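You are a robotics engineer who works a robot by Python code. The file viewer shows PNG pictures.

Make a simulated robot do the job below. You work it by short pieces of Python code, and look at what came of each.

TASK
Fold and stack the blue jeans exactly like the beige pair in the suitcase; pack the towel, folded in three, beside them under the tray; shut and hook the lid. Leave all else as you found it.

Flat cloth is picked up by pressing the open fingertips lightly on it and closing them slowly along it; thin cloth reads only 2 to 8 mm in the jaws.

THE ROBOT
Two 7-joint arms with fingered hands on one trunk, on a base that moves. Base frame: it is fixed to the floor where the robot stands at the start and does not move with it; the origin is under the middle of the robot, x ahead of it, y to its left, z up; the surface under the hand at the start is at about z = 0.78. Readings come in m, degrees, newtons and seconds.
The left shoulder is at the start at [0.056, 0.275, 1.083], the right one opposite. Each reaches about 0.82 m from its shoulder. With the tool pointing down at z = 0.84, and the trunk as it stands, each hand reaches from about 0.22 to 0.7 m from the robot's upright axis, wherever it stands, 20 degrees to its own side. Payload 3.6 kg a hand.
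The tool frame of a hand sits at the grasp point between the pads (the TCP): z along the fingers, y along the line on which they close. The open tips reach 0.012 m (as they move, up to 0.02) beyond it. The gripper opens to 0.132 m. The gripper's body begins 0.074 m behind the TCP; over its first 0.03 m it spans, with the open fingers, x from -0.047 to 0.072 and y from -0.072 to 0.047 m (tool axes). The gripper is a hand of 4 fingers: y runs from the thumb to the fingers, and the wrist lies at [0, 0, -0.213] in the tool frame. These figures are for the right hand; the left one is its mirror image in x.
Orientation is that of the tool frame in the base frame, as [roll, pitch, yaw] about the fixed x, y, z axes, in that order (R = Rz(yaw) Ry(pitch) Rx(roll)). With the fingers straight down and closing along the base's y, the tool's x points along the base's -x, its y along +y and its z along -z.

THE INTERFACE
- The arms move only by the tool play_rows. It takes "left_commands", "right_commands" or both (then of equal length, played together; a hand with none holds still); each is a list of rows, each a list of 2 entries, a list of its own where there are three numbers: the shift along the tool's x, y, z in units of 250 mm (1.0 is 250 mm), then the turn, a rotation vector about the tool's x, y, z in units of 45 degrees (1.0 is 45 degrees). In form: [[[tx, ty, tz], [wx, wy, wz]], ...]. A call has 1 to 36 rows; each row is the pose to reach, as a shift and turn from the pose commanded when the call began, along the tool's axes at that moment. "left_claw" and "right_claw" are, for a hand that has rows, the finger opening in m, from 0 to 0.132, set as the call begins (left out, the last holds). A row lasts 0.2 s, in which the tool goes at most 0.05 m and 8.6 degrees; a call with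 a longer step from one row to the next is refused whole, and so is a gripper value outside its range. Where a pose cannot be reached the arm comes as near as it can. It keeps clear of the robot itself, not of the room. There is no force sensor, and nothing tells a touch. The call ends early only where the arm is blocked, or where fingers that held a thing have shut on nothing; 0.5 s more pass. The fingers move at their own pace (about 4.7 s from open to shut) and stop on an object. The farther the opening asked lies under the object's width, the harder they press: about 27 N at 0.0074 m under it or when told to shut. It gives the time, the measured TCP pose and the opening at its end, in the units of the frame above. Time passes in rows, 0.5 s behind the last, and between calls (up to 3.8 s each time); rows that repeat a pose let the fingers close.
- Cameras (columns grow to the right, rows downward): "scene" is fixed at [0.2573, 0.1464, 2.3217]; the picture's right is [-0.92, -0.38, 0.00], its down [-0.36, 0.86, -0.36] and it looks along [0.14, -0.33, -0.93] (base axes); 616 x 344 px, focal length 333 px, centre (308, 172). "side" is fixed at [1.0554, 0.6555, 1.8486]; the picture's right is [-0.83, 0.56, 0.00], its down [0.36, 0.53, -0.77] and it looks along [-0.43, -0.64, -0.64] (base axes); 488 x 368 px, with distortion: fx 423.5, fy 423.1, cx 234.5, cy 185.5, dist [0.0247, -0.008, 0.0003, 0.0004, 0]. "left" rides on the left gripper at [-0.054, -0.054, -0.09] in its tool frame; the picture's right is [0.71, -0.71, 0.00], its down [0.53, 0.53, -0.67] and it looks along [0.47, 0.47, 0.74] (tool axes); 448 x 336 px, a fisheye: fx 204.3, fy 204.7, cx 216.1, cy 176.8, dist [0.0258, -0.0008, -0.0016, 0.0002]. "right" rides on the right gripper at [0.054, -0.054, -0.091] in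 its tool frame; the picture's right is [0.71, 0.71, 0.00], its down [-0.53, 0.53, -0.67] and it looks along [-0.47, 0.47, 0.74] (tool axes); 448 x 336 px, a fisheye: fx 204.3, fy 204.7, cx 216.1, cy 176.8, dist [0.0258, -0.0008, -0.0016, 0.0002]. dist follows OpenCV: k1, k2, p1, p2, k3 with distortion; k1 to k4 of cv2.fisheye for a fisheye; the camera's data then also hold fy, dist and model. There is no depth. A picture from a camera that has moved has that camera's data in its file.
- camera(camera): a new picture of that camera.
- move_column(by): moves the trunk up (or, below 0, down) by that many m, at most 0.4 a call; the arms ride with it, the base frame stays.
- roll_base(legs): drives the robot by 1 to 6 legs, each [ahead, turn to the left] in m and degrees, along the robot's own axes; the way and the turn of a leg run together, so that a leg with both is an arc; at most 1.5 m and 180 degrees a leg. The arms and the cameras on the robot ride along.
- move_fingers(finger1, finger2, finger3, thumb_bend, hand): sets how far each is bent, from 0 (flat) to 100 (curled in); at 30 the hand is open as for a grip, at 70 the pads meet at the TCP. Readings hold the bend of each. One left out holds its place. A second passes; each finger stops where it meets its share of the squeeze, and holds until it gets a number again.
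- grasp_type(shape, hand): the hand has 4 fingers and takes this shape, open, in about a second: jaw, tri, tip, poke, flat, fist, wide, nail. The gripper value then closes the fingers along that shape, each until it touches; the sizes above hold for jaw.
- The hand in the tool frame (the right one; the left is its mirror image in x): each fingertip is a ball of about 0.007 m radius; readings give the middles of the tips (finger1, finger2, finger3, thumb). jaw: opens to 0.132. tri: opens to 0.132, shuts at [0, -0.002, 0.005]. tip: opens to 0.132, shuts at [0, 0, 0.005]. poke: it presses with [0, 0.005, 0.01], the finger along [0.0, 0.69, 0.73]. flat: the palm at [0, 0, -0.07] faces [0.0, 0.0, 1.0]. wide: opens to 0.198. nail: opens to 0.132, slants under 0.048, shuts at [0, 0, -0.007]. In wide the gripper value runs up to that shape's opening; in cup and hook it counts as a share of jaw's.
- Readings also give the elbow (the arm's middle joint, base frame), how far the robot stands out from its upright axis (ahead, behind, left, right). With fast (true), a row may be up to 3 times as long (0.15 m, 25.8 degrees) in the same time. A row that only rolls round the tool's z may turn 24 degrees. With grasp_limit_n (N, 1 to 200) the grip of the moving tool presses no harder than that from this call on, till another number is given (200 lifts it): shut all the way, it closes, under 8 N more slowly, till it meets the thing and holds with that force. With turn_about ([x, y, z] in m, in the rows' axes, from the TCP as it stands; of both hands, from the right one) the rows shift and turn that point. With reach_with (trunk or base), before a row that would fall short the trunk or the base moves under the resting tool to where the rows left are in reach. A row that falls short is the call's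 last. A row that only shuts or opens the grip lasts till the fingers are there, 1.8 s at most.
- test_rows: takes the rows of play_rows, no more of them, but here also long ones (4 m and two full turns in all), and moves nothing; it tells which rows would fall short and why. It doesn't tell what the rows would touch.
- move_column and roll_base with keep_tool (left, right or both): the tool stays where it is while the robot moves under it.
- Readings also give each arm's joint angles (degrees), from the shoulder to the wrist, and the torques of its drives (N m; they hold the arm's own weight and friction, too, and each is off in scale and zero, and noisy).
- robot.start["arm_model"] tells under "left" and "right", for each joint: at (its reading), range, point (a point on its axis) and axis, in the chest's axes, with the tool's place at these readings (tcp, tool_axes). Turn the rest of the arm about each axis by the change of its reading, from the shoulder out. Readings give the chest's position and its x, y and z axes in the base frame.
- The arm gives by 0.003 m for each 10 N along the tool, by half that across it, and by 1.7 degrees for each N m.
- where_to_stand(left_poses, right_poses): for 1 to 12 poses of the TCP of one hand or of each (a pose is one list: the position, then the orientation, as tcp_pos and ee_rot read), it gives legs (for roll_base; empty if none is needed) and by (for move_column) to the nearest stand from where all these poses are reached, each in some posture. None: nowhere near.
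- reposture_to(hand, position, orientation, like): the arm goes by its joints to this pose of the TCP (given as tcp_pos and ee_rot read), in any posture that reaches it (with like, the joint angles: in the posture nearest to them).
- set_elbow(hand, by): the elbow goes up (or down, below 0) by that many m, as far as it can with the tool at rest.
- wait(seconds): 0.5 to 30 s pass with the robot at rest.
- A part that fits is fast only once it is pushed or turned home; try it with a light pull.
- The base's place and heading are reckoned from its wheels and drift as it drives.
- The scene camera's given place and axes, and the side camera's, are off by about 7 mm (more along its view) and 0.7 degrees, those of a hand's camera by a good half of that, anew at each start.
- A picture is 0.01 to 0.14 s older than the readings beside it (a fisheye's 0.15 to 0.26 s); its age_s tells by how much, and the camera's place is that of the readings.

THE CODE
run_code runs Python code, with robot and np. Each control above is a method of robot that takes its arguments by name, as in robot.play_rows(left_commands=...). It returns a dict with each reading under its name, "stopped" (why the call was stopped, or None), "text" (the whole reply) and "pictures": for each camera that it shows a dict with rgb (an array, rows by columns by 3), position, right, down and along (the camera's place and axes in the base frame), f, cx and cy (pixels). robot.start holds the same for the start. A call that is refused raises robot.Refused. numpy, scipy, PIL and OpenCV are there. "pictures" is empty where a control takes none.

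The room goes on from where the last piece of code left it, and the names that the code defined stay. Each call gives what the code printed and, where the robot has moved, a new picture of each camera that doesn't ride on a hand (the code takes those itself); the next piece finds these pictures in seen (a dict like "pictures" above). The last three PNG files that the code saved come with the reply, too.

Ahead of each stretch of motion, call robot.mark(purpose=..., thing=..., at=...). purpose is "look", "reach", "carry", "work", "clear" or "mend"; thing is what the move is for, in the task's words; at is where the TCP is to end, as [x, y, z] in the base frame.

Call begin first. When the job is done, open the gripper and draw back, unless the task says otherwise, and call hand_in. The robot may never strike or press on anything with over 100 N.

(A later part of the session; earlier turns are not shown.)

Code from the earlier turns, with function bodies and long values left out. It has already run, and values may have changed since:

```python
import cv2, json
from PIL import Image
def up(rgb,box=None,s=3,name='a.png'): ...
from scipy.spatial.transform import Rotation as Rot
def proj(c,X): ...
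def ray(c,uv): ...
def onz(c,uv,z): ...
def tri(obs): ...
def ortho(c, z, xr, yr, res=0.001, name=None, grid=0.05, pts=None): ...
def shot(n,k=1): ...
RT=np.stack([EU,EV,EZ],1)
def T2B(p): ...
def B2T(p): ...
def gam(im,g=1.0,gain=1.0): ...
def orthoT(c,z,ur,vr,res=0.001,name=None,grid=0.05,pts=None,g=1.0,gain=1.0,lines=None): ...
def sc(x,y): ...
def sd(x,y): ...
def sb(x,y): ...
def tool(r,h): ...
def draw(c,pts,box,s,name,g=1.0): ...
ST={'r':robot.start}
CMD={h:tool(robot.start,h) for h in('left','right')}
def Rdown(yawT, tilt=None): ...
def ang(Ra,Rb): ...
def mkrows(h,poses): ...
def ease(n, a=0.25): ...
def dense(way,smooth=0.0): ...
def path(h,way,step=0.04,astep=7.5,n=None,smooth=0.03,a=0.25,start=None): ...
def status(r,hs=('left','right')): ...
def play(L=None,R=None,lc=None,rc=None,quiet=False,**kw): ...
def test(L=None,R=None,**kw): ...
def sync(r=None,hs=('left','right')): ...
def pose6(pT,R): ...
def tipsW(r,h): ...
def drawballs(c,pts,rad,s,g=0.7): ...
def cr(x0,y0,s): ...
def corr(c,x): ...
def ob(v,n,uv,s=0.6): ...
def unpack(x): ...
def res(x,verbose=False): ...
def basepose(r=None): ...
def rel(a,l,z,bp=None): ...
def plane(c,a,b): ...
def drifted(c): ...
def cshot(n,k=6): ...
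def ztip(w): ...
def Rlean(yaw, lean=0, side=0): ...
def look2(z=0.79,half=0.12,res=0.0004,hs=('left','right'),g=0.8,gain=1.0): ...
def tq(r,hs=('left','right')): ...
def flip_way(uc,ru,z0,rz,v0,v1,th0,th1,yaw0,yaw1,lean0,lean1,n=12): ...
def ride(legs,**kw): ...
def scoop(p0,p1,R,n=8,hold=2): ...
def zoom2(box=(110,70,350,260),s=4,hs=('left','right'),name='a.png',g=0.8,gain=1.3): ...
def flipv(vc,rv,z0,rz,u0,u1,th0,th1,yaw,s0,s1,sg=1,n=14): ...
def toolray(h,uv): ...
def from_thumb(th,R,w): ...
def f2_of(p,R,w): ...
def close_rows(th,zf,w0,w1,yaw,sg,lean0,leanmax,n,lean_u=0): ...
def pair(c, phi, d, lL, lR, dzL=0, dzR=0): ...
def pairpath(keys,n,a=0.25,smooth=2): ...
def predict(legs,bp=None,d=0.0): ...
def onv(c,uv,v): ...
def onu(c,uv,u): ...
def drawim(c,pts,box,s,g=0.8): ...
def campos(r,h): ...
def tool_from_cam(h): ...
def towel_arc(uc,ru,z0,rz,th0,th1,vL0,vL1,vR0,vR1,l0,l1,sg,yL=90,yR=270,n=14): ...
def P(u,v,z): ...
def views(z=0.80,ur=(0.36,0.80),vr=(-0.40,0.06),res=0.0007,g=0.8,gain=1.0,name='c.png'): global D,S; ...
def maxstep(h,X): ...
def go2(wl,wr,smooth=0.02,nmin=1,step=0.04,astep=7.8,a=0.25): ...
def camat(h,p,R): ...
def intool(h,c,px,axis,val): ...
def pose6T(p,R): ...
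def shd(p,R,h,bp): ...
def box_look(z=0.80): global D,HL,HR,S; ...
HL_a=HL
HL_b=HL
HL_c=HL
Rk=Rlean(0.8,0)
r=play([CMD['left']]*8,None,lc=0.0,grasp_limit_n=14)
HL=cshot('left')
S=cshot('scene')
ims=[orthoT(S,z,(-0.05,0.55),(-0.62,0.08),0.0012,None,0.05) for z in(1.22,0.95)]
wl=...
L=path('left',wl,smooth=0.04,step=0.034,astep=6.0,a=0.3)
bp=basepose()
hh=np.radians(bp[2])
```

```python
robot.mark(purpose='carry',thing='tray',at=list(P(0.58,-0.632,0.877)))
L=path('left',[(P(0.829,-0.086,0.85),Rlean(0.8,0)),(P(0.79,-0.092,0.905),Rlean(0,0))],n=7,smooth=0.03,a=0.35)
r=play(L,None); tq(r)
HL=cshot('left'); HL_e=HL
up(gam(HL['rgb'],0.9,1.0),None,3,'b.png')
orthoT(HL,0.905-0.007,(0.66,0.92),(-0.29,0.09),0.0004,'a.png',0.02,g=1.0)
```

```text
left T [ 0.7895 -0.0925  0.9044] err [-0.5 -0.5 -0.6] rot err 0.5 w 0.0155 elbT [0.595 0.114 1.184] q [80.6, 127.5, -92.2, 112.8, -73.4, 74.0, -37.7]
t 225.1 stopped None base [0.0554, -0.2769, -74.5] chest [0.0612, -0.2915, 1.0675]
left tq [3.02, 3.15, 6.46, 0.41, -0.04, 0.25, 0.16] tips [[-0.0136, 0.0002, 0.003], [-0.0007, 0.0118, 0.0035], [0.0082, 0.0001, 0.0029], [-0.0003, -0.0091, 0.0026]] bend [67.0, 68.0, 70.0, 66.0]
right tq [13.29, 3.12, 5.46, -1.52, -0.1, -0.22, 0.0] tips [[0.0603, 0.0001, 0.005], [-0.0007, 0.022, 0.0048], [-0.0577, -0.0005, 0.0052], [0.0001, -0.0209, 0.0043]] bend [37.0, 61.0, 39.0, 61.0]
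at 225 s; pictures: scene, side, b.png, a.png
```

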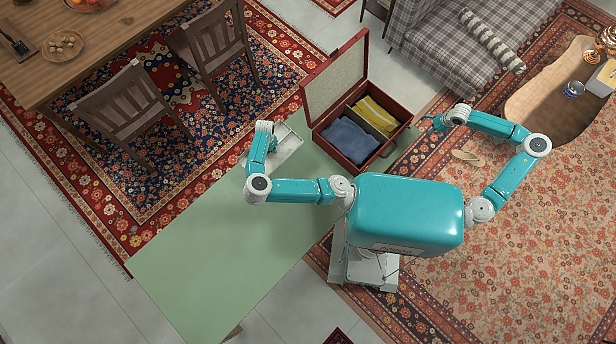

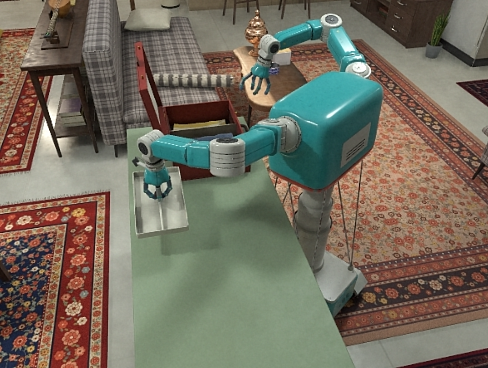

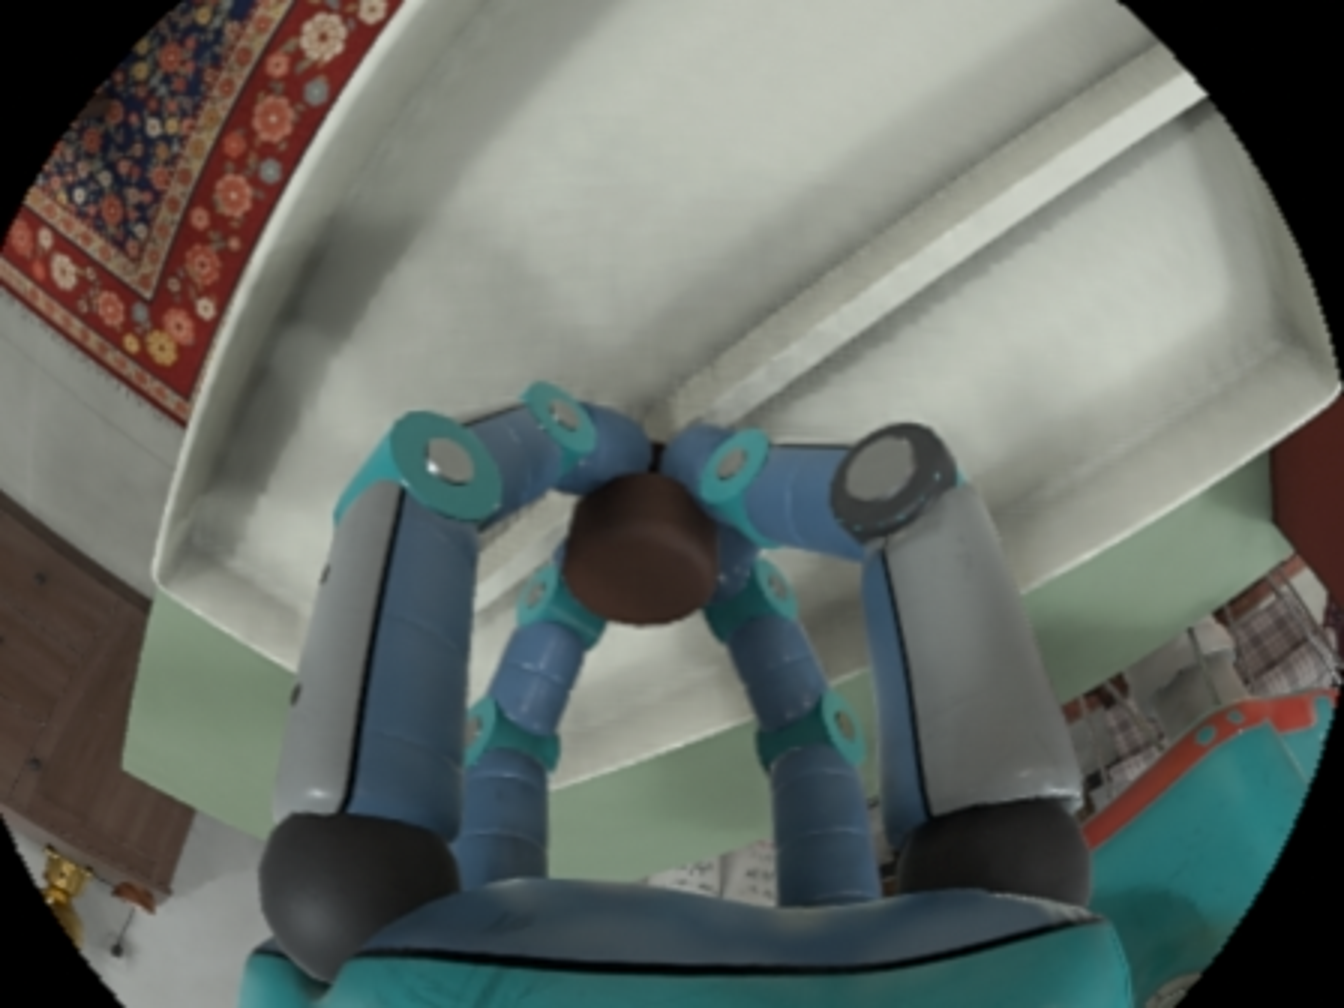

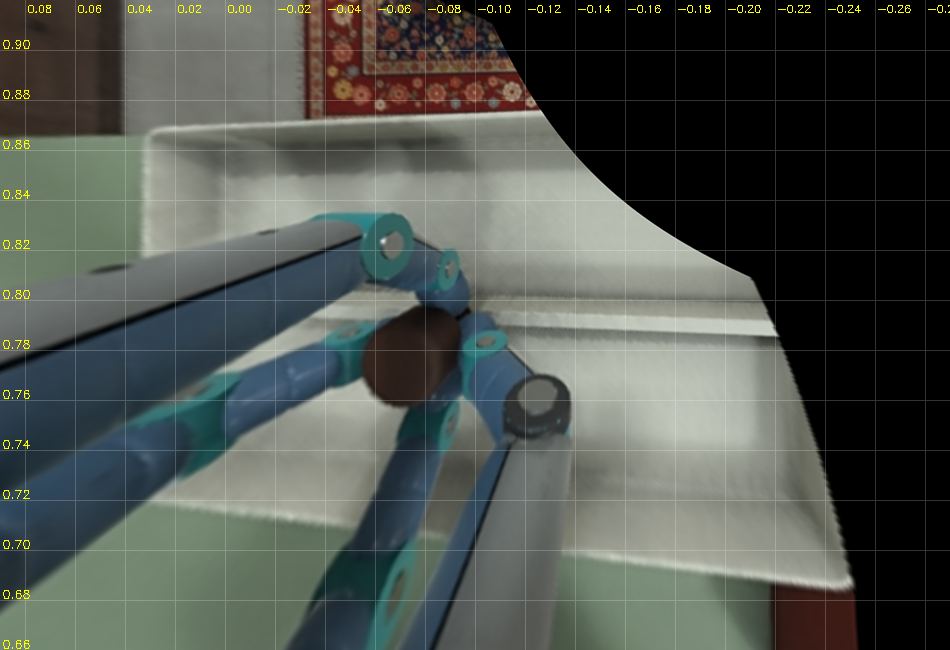

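```python
from scipy.optimize import least_squares
from scipy.ndimage import map_coordinates, gaussian_filter
def rim_pts(Lh,Wh,n=40,m=0.012):
    out=[]
    for s in(-1,1):
        for t in np.linspace(-Lh+m,Lh-m,n): out.append(([s*Wh,t,0],[s,0,0]))
        for t in np.linspace(-Wh+m,Wh-m,n*2//3): out.append(([t,s*Lh,0],[0,s,0]))
    return np.array([o[0] for o in out]),np.array([o[1] for o in out],float)
def tray_R(x): return RT@Rot.from_euler('xyz',x[3:6],degrees=True).as_matrix()
def find_edges(c,x,Lh,Wh,rng=5):
    A,N=rim_pts(Lh,Wh); R=tray_R(x); o=T2B(x[:3]); f=c['f32'] if 'f32' in c else c['rgb'].astype(float)
    white=f.min(2)-0.8*(f.max(2)-f.min(2)); white=gaussian_filter(white,0.6)
    res=[]
    for a,n in zip(A,N):
        p=proj(c,o+R@a); tdir=np.array([abs(n[1]),abs(n[0]),0.]); q=proj(c,o+R@(a+tdir*0.002))-p; q/=np.linalg.norm(q); nn=np.array([-q[1],q[0]])
        if nn@(proj(c,o+R@(a+n*0.002))-p)<0: nn=-nn
        if not(8<p[0]<440 and 6<p[1]<290) or np.hypot(p[0]-216,p[1]-177)>228: continue
        s=np.arange(-rng,rng+0.01,0.25); pr=np.mean([map_coordinates(white,[p[1]+s*nn[1]+k*q[1],p[0]+s*nn[0]+k*q[0]],order=1) for k in(-1,0,1)],0)
        g=np.gradient(pr); i=np.argmin(g)
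        if i<4 or i>len(s)-3 or g[i]>-3 or pr[max(0,i-6):i].max()<125: continue
        ia=slice(max(0,i-3),i+4); w=np.maximum(-g[ia]-0.4*(-g[i]),0); sc=(s[ia]*w).sum()/w.sum()
        res.append((p+sc*nn,n))
    return res
def edge_res(c,x,Lh,Wh,E):
    R=tray_R(x); o=T2B(x[:3]); oc=R.T@(c['position']-o); out=[]
    for px,n in E:
        d=R.T@ray(c,px); t=-oc[2]/d[2]; q=oc+t*d; out.append((q@n-(Wh if n[0] else Lh))/t*200*abs(d[2])**0.5)
    return np.array(out)
def show_fit(c,x,Lh,Wh,E,name,s=3):
    im=np.array(Image.fromarray(c['rgb']).resize((448*s,336*s),Image.BICUBIC)); A,N=rim_pts(Lh,Wh,80,0); R=tray_R(x)
    for a in A:
        q=(proj(c,T2B(x[:3])+R@a)+0.5)*s; cv2.circle(im,(int(q[0]),int(q[1])),1,(255,0,255),-1)
    for px,n in E: q=(px+0.5)*s; cv2.circle(im,(int(q[0]),int(q[1])),2,(255,0,0),-1)
    Image.fromarray(im).save(name)
xa=np.array([0.8195,-0.139,0.805,0,0,0.8]); xc=np.array([0.8305,-0.085,0.805,0,0,0.8]); Lh,Wh=0.1445,0.0828
for it in range(2):
    Ea=find_edges(HL_a,xa,Lh,Wh,4); Eb=find_edges(HL_b,xc,Lh,Wh,4); Ec=find_edges(HL_c,xc,Lh,Wh,4)
    def f(y):
        a=np.r_[y[0],y[1],y[6],0,0,y[2]]; c_=np.r_[y[3],y[4],y[6],0,0,y[5]]
        return np.r_[edge_res(HL_a,a,y[7],y[8],Ea),edge_res(HL_b,c_,y[7],y[8],Eb),edge_res(HL_c,c_,y[7],y[8],Ec)]
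    s=least_squares(f,[xa[0],xa[1],xa[5],xc[0],xc[1],xc[5],xa[2],Lh,Wh],loss='cauchy',f_scale=0.4); y=s.x
    xa=np.r_[y[0],y[1],y[6],0,0,y[2]]; xc=np.r_[y[3],y[4],y[6],0,0,y[5]]; Lh,Wh=y[7:9]
    print(np.round(y,4),len(Ea),len(Eb),len(Ec),np.median(np.abs(s.fun)))
for nm,c_,E_,x_ in(('a',HL_a,Ea,xa),('b',HL_b,Eb,xc),('c',HL_c,Ec,xc)):
    s=least_squares(lambda z:edge_res(c_,z[:6],z[6],Wh,E_),np.r_[x_,Lh],loss='cauchy',f_scale=0.4); print(nm,np.round(s.x,4))
show_fit(HL_c,xc,Lh,Wh,Ec,'a.png')
```

```text
[ 0.8188 -0.1383  0.8917  0.8304 -0.0837  0.8478  0.8044  0.1449  0.0834] 73 75 40 0.16164318904172326
[ 0.8188 -0.1384  0.8927  0.8305 -0.0839  0.8261  0.8046  0.1447  0.0833] 74 75 40 0.19907213670990642
a [ 0.819  -0.1375  0.8041 -0.2386  0.4282  1.0213  0.1455]
b [ 0.8308 -0.0822  0.8042 -0.3023  0.4034  0.9178  0.1458]
c [ 0.8313 -0.0831  0.8047 -0.4882  0.4357  1.1757  0.1449]
at 225 s; pictures: a.png
```

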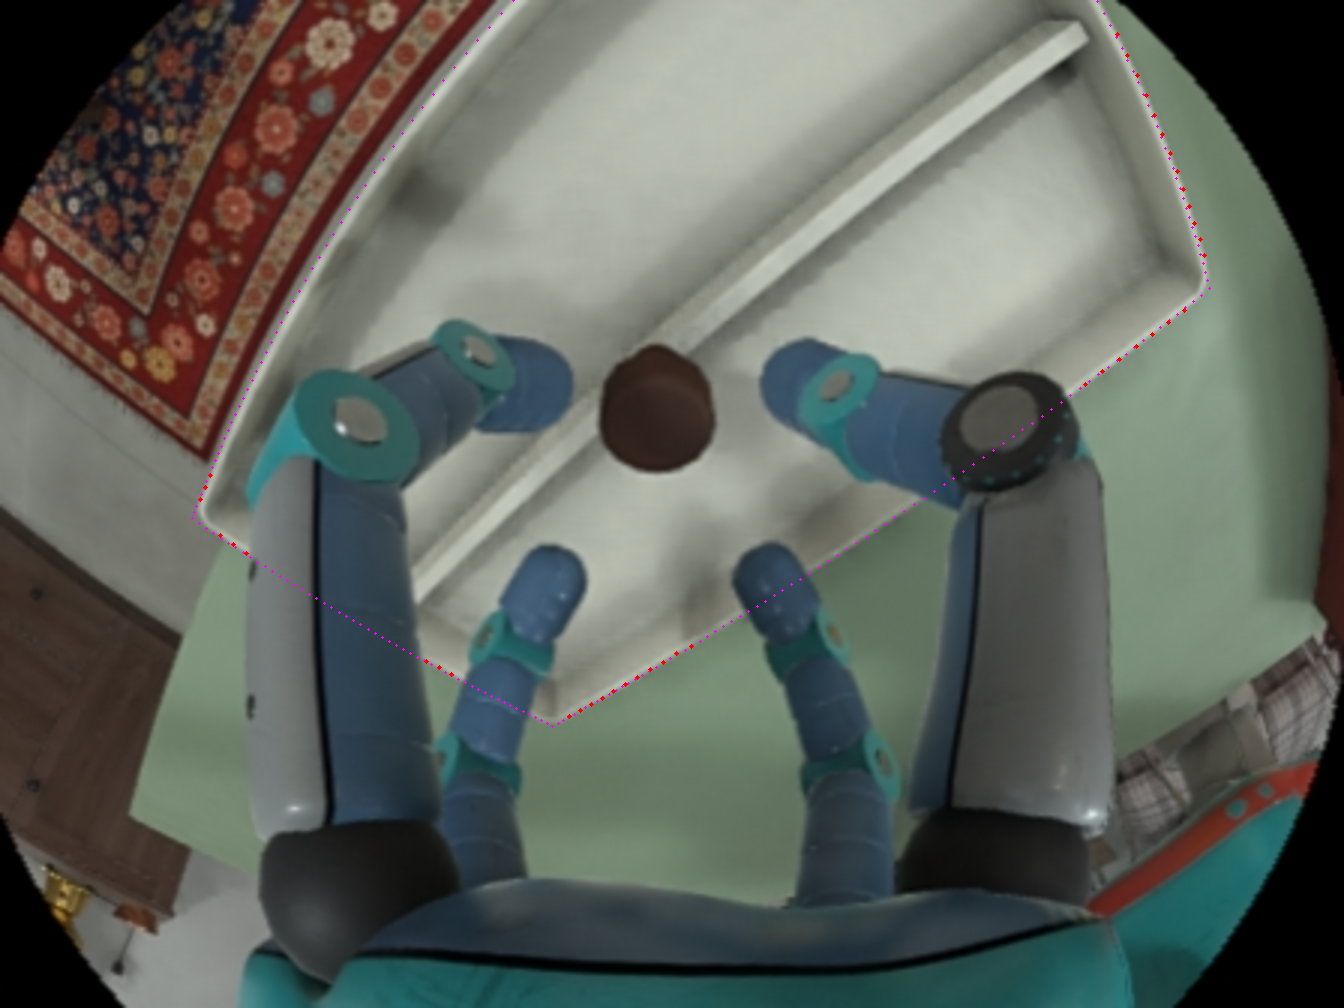

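```python
Lh,Wh=0.1436,0.0826
def find_edges(c,x,Lh,Wh,rng=5,thr=100):
    A,N=rim_pts(Lh,Wh,50); R=tray_R(x); o=T2B(x[:3]); f=c['f32'] if 'f32' in c else c['rgb'].astype(float)
    white=f.min(2)-0.8*(f.max(2)-f.min(2)); white=gaussian_filter(white,0.6)
    res=[]
    for a,n in zip(A,N):
        p=proj(c,o+R@a); tdir=np.array([abs(n[1]),abs(n[0]),0.]); q=proj(c,o+R@(a+tdir*0.002))-p; q/=np.linalg.norm(q); nn=np.array([-q[1],q[0]])
        if nn@(proj(c,o+R@(a+n*0.002))-p)<0: nn=-nn
        if not(8<p[0]<444 and 4<p[1]<290) or np.hypot(p[0]-216,p[1]-177)>230: continue
        s=np.arange(-rng,rng+0.01,0.25); pr=np.mean([map_coordinates(white,[p[1]+s*nn[1]+k*q[1],p[0]+s*nn[0]+k*q[0]],order=1) for k in(-1,0,1)],0)
        g=np.gradient(pr); i=np.argmin(g)
        if i<4 or i>len(s)-3 or g[i]>-2.5 or pr[max(0,i-6):i].max()<thr: continue
        ia=slice(max(0,i-3),i+4); w=np.maximum(-g[ia]-0.4*(-g[i]),0); sc=(s[ia]*w).sum()/w.sum()
        res.append((p+sc*nn,n))
    return res
def fit_tray(c,x,rngs=(8,4,3),name='a.png'):
    for rg in rngs:
        E=find_edges(c,x,Lh,Wh,rg); s=least_squares(lambda z:edge_res(c,z,Lh,Wh,E),x,loss='cauchy',f_scale=0.5,x_scale=[.001,.001,.001,.5,.5,.5]); x=s.x
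    print('tray',np.round(x,4),len(E),round(float(np.median(np.abs(s.fun))),2)); show_fit(c,x,Lh,Wh,E,name); return x
# start from hand-picked edge points
E0=[(np.array(p)/3-0.5,np.array(n,float)) for p,n in [((405,0),(1,0,0)),((280,210),(1,0,0)),((187,425),(1,0,0)),((157,560),(1,0,0)),((175,603),(0,1,0)),((295,676),(0,1,0)),((560,791),(-1,0,0)),((750,727),(-1,0,0)),((1035,592),(-1,0,0)),((1320,412),(-1,0,0)),((1338,372),(0,-1,0))]]
s=least_squares(lambda z:edge_res(HL_e,z,Lh,Wh,E0),[0.79,-0.092,0.9,0,0,0]); print(s.x.round(4),s.fun.round(1))
xe=fit_tray(HL_e,s.x,(4,3))
pt,Rt=tool(ST['r'],'left'); print('in hand',Rt.T@(T2B(xe[:3])-pt))
```

```text
[ 0.7919 -0.0857  0.8996 -4.99    1.9563  0.7516] [ 0.3 -0.7  1.  -0.3  0.4 -0.8 -0.5  1.   0.1 -0.3 -0.2]
tray [ 0.7916 -0.0901  0.9004 -5.082   0.7295  0.5121] 78 0.08
in hand [-0.002   0.0024  0.004 ]
at 225 s; pictures: a.png
```

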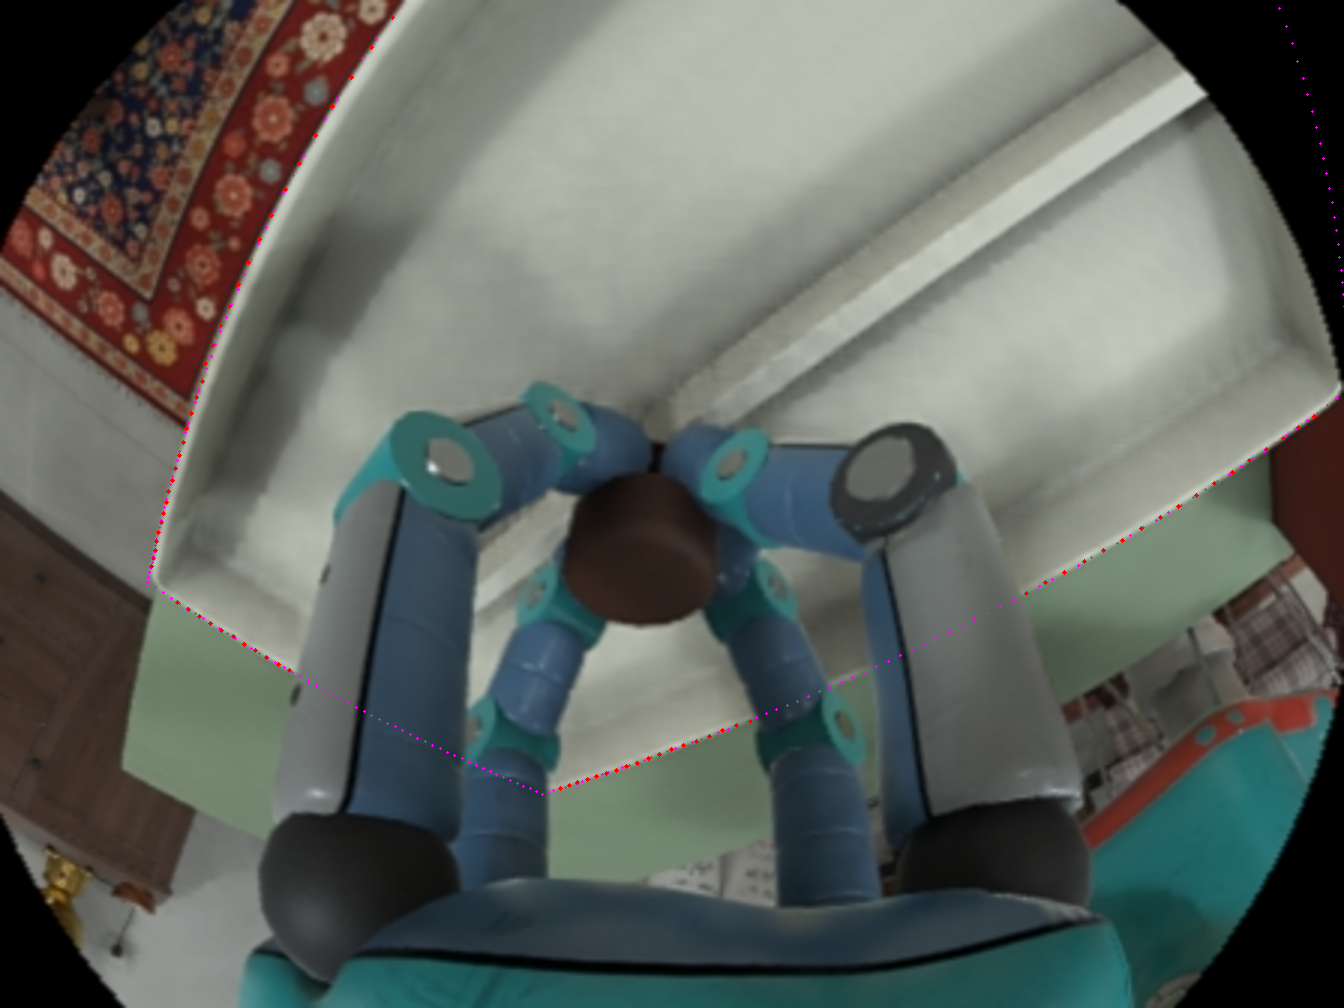

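```python
def set_hold(x):
    global TOFF,TREL
    pt,Rt=tool_from_cam('left'); TOFF=Rt.T@(T2B(x[:3])-pt); TREL=tray_R(x).T@Rt
def tray_tool(u,v,z,yaw,rx=0,ry=0):
    Rtr=RT@Rot.from_euler('xy',[rx,ry],degrees=True).as_matrix()@Rot.from_euler('z',yaw,degrees=True).as_matrix(); Rt=Rtr@TREL
    return P(u,v,z)-Rt@TOFF,Rt
set_hold(xe); print(TOFF)
wl=[tray_tool(0.72,-0.11,0.95,-2),tray_tool(0.635,-0.16,0.972,-10),tray_tool(0.592,-0.30,0.975,-24),tray_tool(0.542,-0.45,0.97,-58),tray_tool(0.552,-0.59,0.955,-85),tray_tool(0.576,-0.632,0.935,-90)]
L=path('left',wl,smooth=0.04,step=0.034,astep=6.0,a=0.3); print(len(L),maxstep('left',L)); t=test(L,None)
mx=0;mr=9;mz=9
for p,R in L:
    Rtr=R@TREL.T; o=p+R@TOFF
    pts=np.array([B2T(o+Rtr@np.array([x,y,-0.0235])) for x in np.linspace(-0.083,0.083,9) for y in np.linspace(-0.145,0.145,15)])
    m=pts[:,1]<-0.29
    if m.any(): mx=max(mx,pts[m,0].max()); mz=min(mz,pts[m,2].min())
    mr=min(mr,np.hypot(pts[:,0]-0.33,pts[:,1]+0.69).min())
print(mx,mz,mr)
if 'every row is in reach' in t['text'] and mx<0.725 and mz>0.905:
    r=play(L,None); tq(r)
    HL=cshot('left'); HL_f=HL; HR=cshot('right'); S=cshot('scene')
    pt,Rt=tool_from_cam('left'); x0=np.r_[B2T(pt+Rt@TOFF),Rot.from_matrix(RT.T@Rt@TREL.T).as_euler('xyz',degrees=True)]; print(x0.round(4))
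    xf=fit_tray(HL,x0,(6,4,3))
    up(gam(HR['rgb'],0.7,1.1),None,3,'b.png')
    ims=[orthoT(c,0.893,(0.39,0.78),(-0.78,-0.48),0.0005,None,0.02,g=0.7,gain=1.1) for c in(S,HL,HR)]
    Image.fromarray(np.hstack(ims)).save('c.png')
```

```text
[-0.002   0.0022  0.004 ]
26 (np.float64(0.034), np.float64(5.9))
every row is in reach
left fingertips at the last pose, as now bent (base frame): [[0.297, -0.808, 0.937], [0.313, -0.801, 0.937], [0.305, -0.789, 0.936], [0.294, -0.793, 0.936]]
0.7245136025979536 0.9115 0.08963802075784628
left T [ 0.5729 -0.6304  0.9394] err [-0.6 -0.4  0.6] rot err 0.4 w 0.0156 elbT [ 0.62  -0.345  1.126] q [98.1, 31.6, -73.5, 66.8, -88.0, 94.4, -71.9]
t 231.6 stopped None base [0.0554, -0.2769, -74.5] chest [0.0611, -0.2919, 1.0669]
left tq [23.92, 3.9, 6.15, 0.54, -0.06, 0.29, 0.16] tips [[-0.0136, 0.0002, 0.003], [-0.0001, 0.0129, 0.0029], [0.0078, -0.0007, 0.0038], [-0.0003, -0.0091, 0.0026]] bend [67.0, 68.0, 70.0, 66.0]
right tq [13.31, 3.02, 5.47, -1.62, -0.11, -0.22, 0.01] tips [[0.0603, 0.0001, 0.005], [-0.0007, 0.022, 0.0048], [-0.0577, -0.0005, 0.0052], [0.0001, -0.0209, 0.0043]] bend [37.0, 61.0, 39.0, 61.0]
[  0.576   -0.6326   0.9359   0.1433  -0.129  -89.9859]
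tray [  0.5753  -0.6323   0.9359   0.2554  -0.6877 -89.9826] 66 0.04
at 232 s; pictures: scene, side, a.png, b.png, c.png
```

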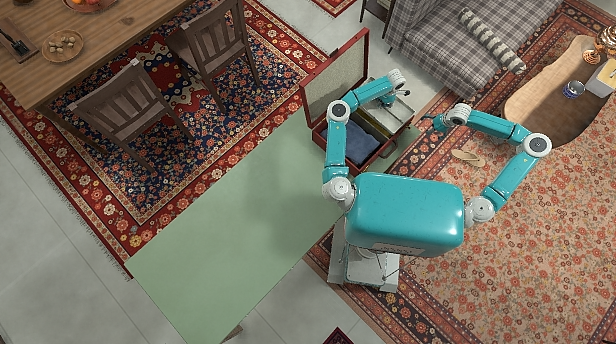

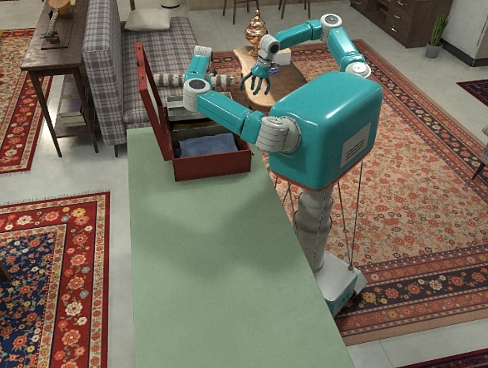

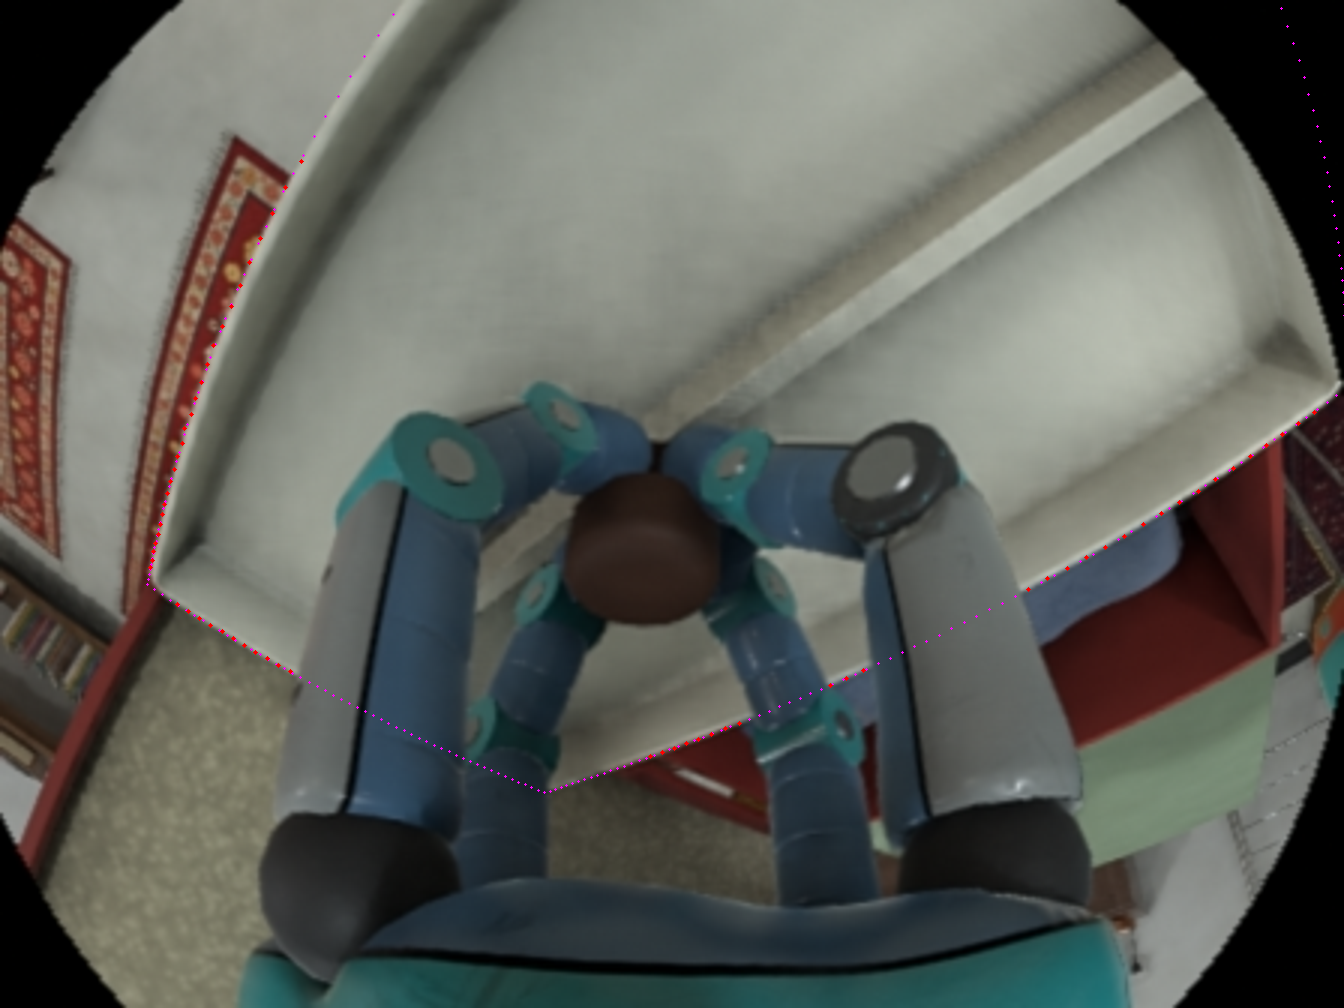

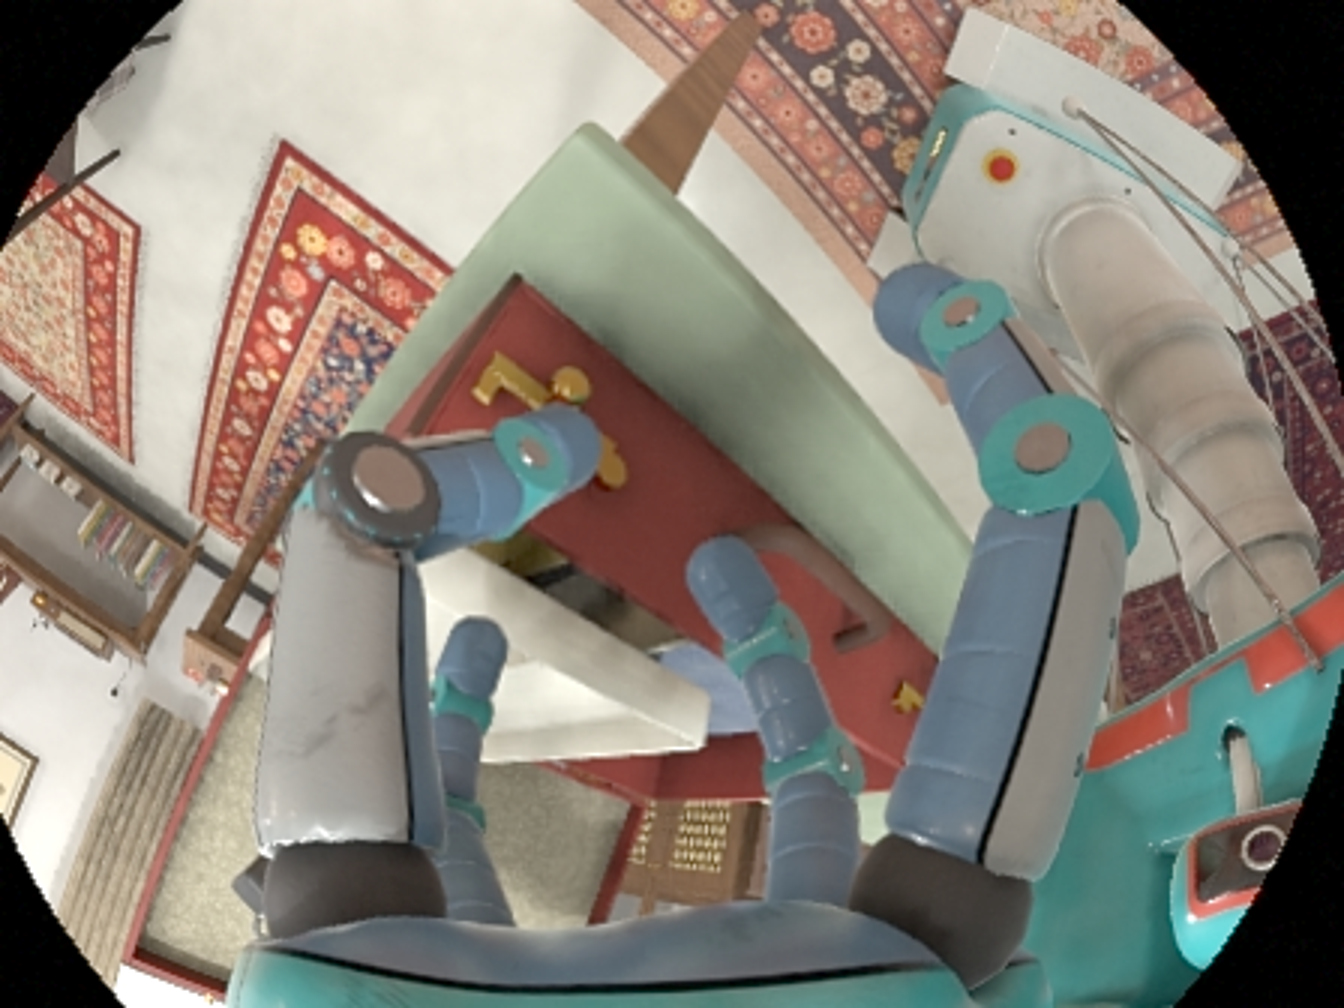

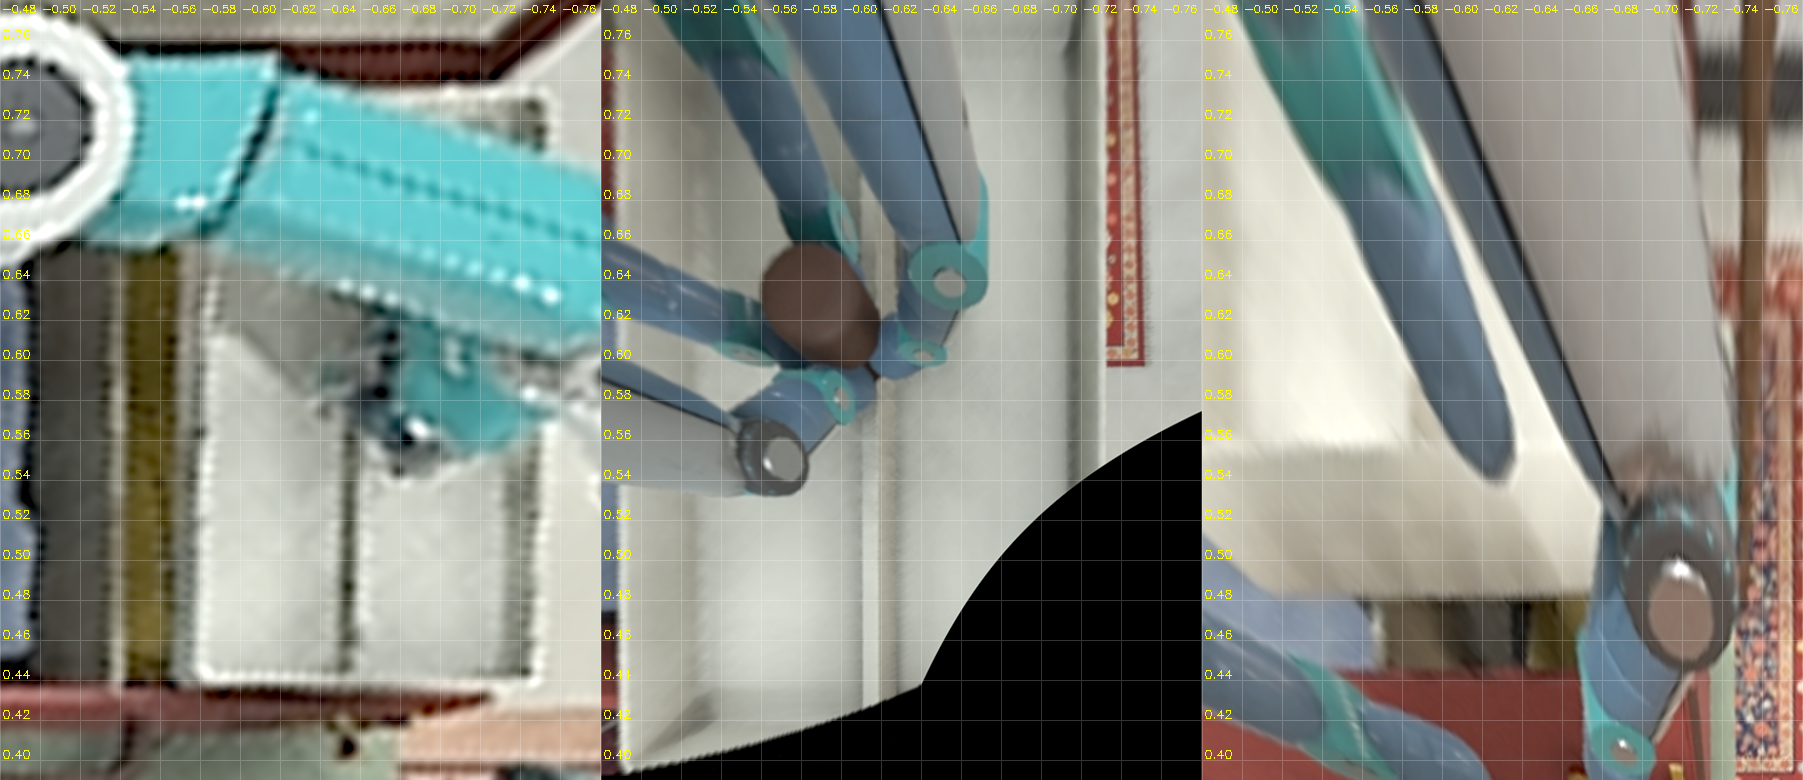

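```python
S=cshot('scene',16); D=cshot('side',16); HL=cshot('left',10); HR=cshot('right',10)
a=orthoT(HL,0.893,(0.39,0.78),(-0.56,-0.28),0.0004,None,0.02,g=0.6,gain=1.2)
b=orthoT(HR,0.893,(0.39,0.78),(-0.76,-0.28),0.0004,None,0.02,g=0.6,gain=1.2)
Image.fromarray(np.hstack([a,b])).save('a.png')
a=orthoT(S,0.893,(0.39,0.78),(-0.78,-0.28),0.0005,None,0.02,g=0.7,gain=1.1); b=orthoT(S,0.936,(0.39,0.78),(-0.78,-0.48),0.0005,None,0.02,g=1.0)
Image.fromarray(np.hstack([a,b])).save('c.png')
up(gam(D['rgb'],0.7,1.0),(150,80,260,180),9,'b.png')
print(B2T(HL['position']),B2T(HR['position']),B2T(S['position']),B2T(D['position']))
```

```text
[ 0.5187 -0.6806  1.0234] [ 0.2507 -0.7441  1.0168] [0.2174 0.2298 2.3301] [0.7753 0.9865 1.8432]
at 232 s; pictures: a.png, c.png, b.png
```

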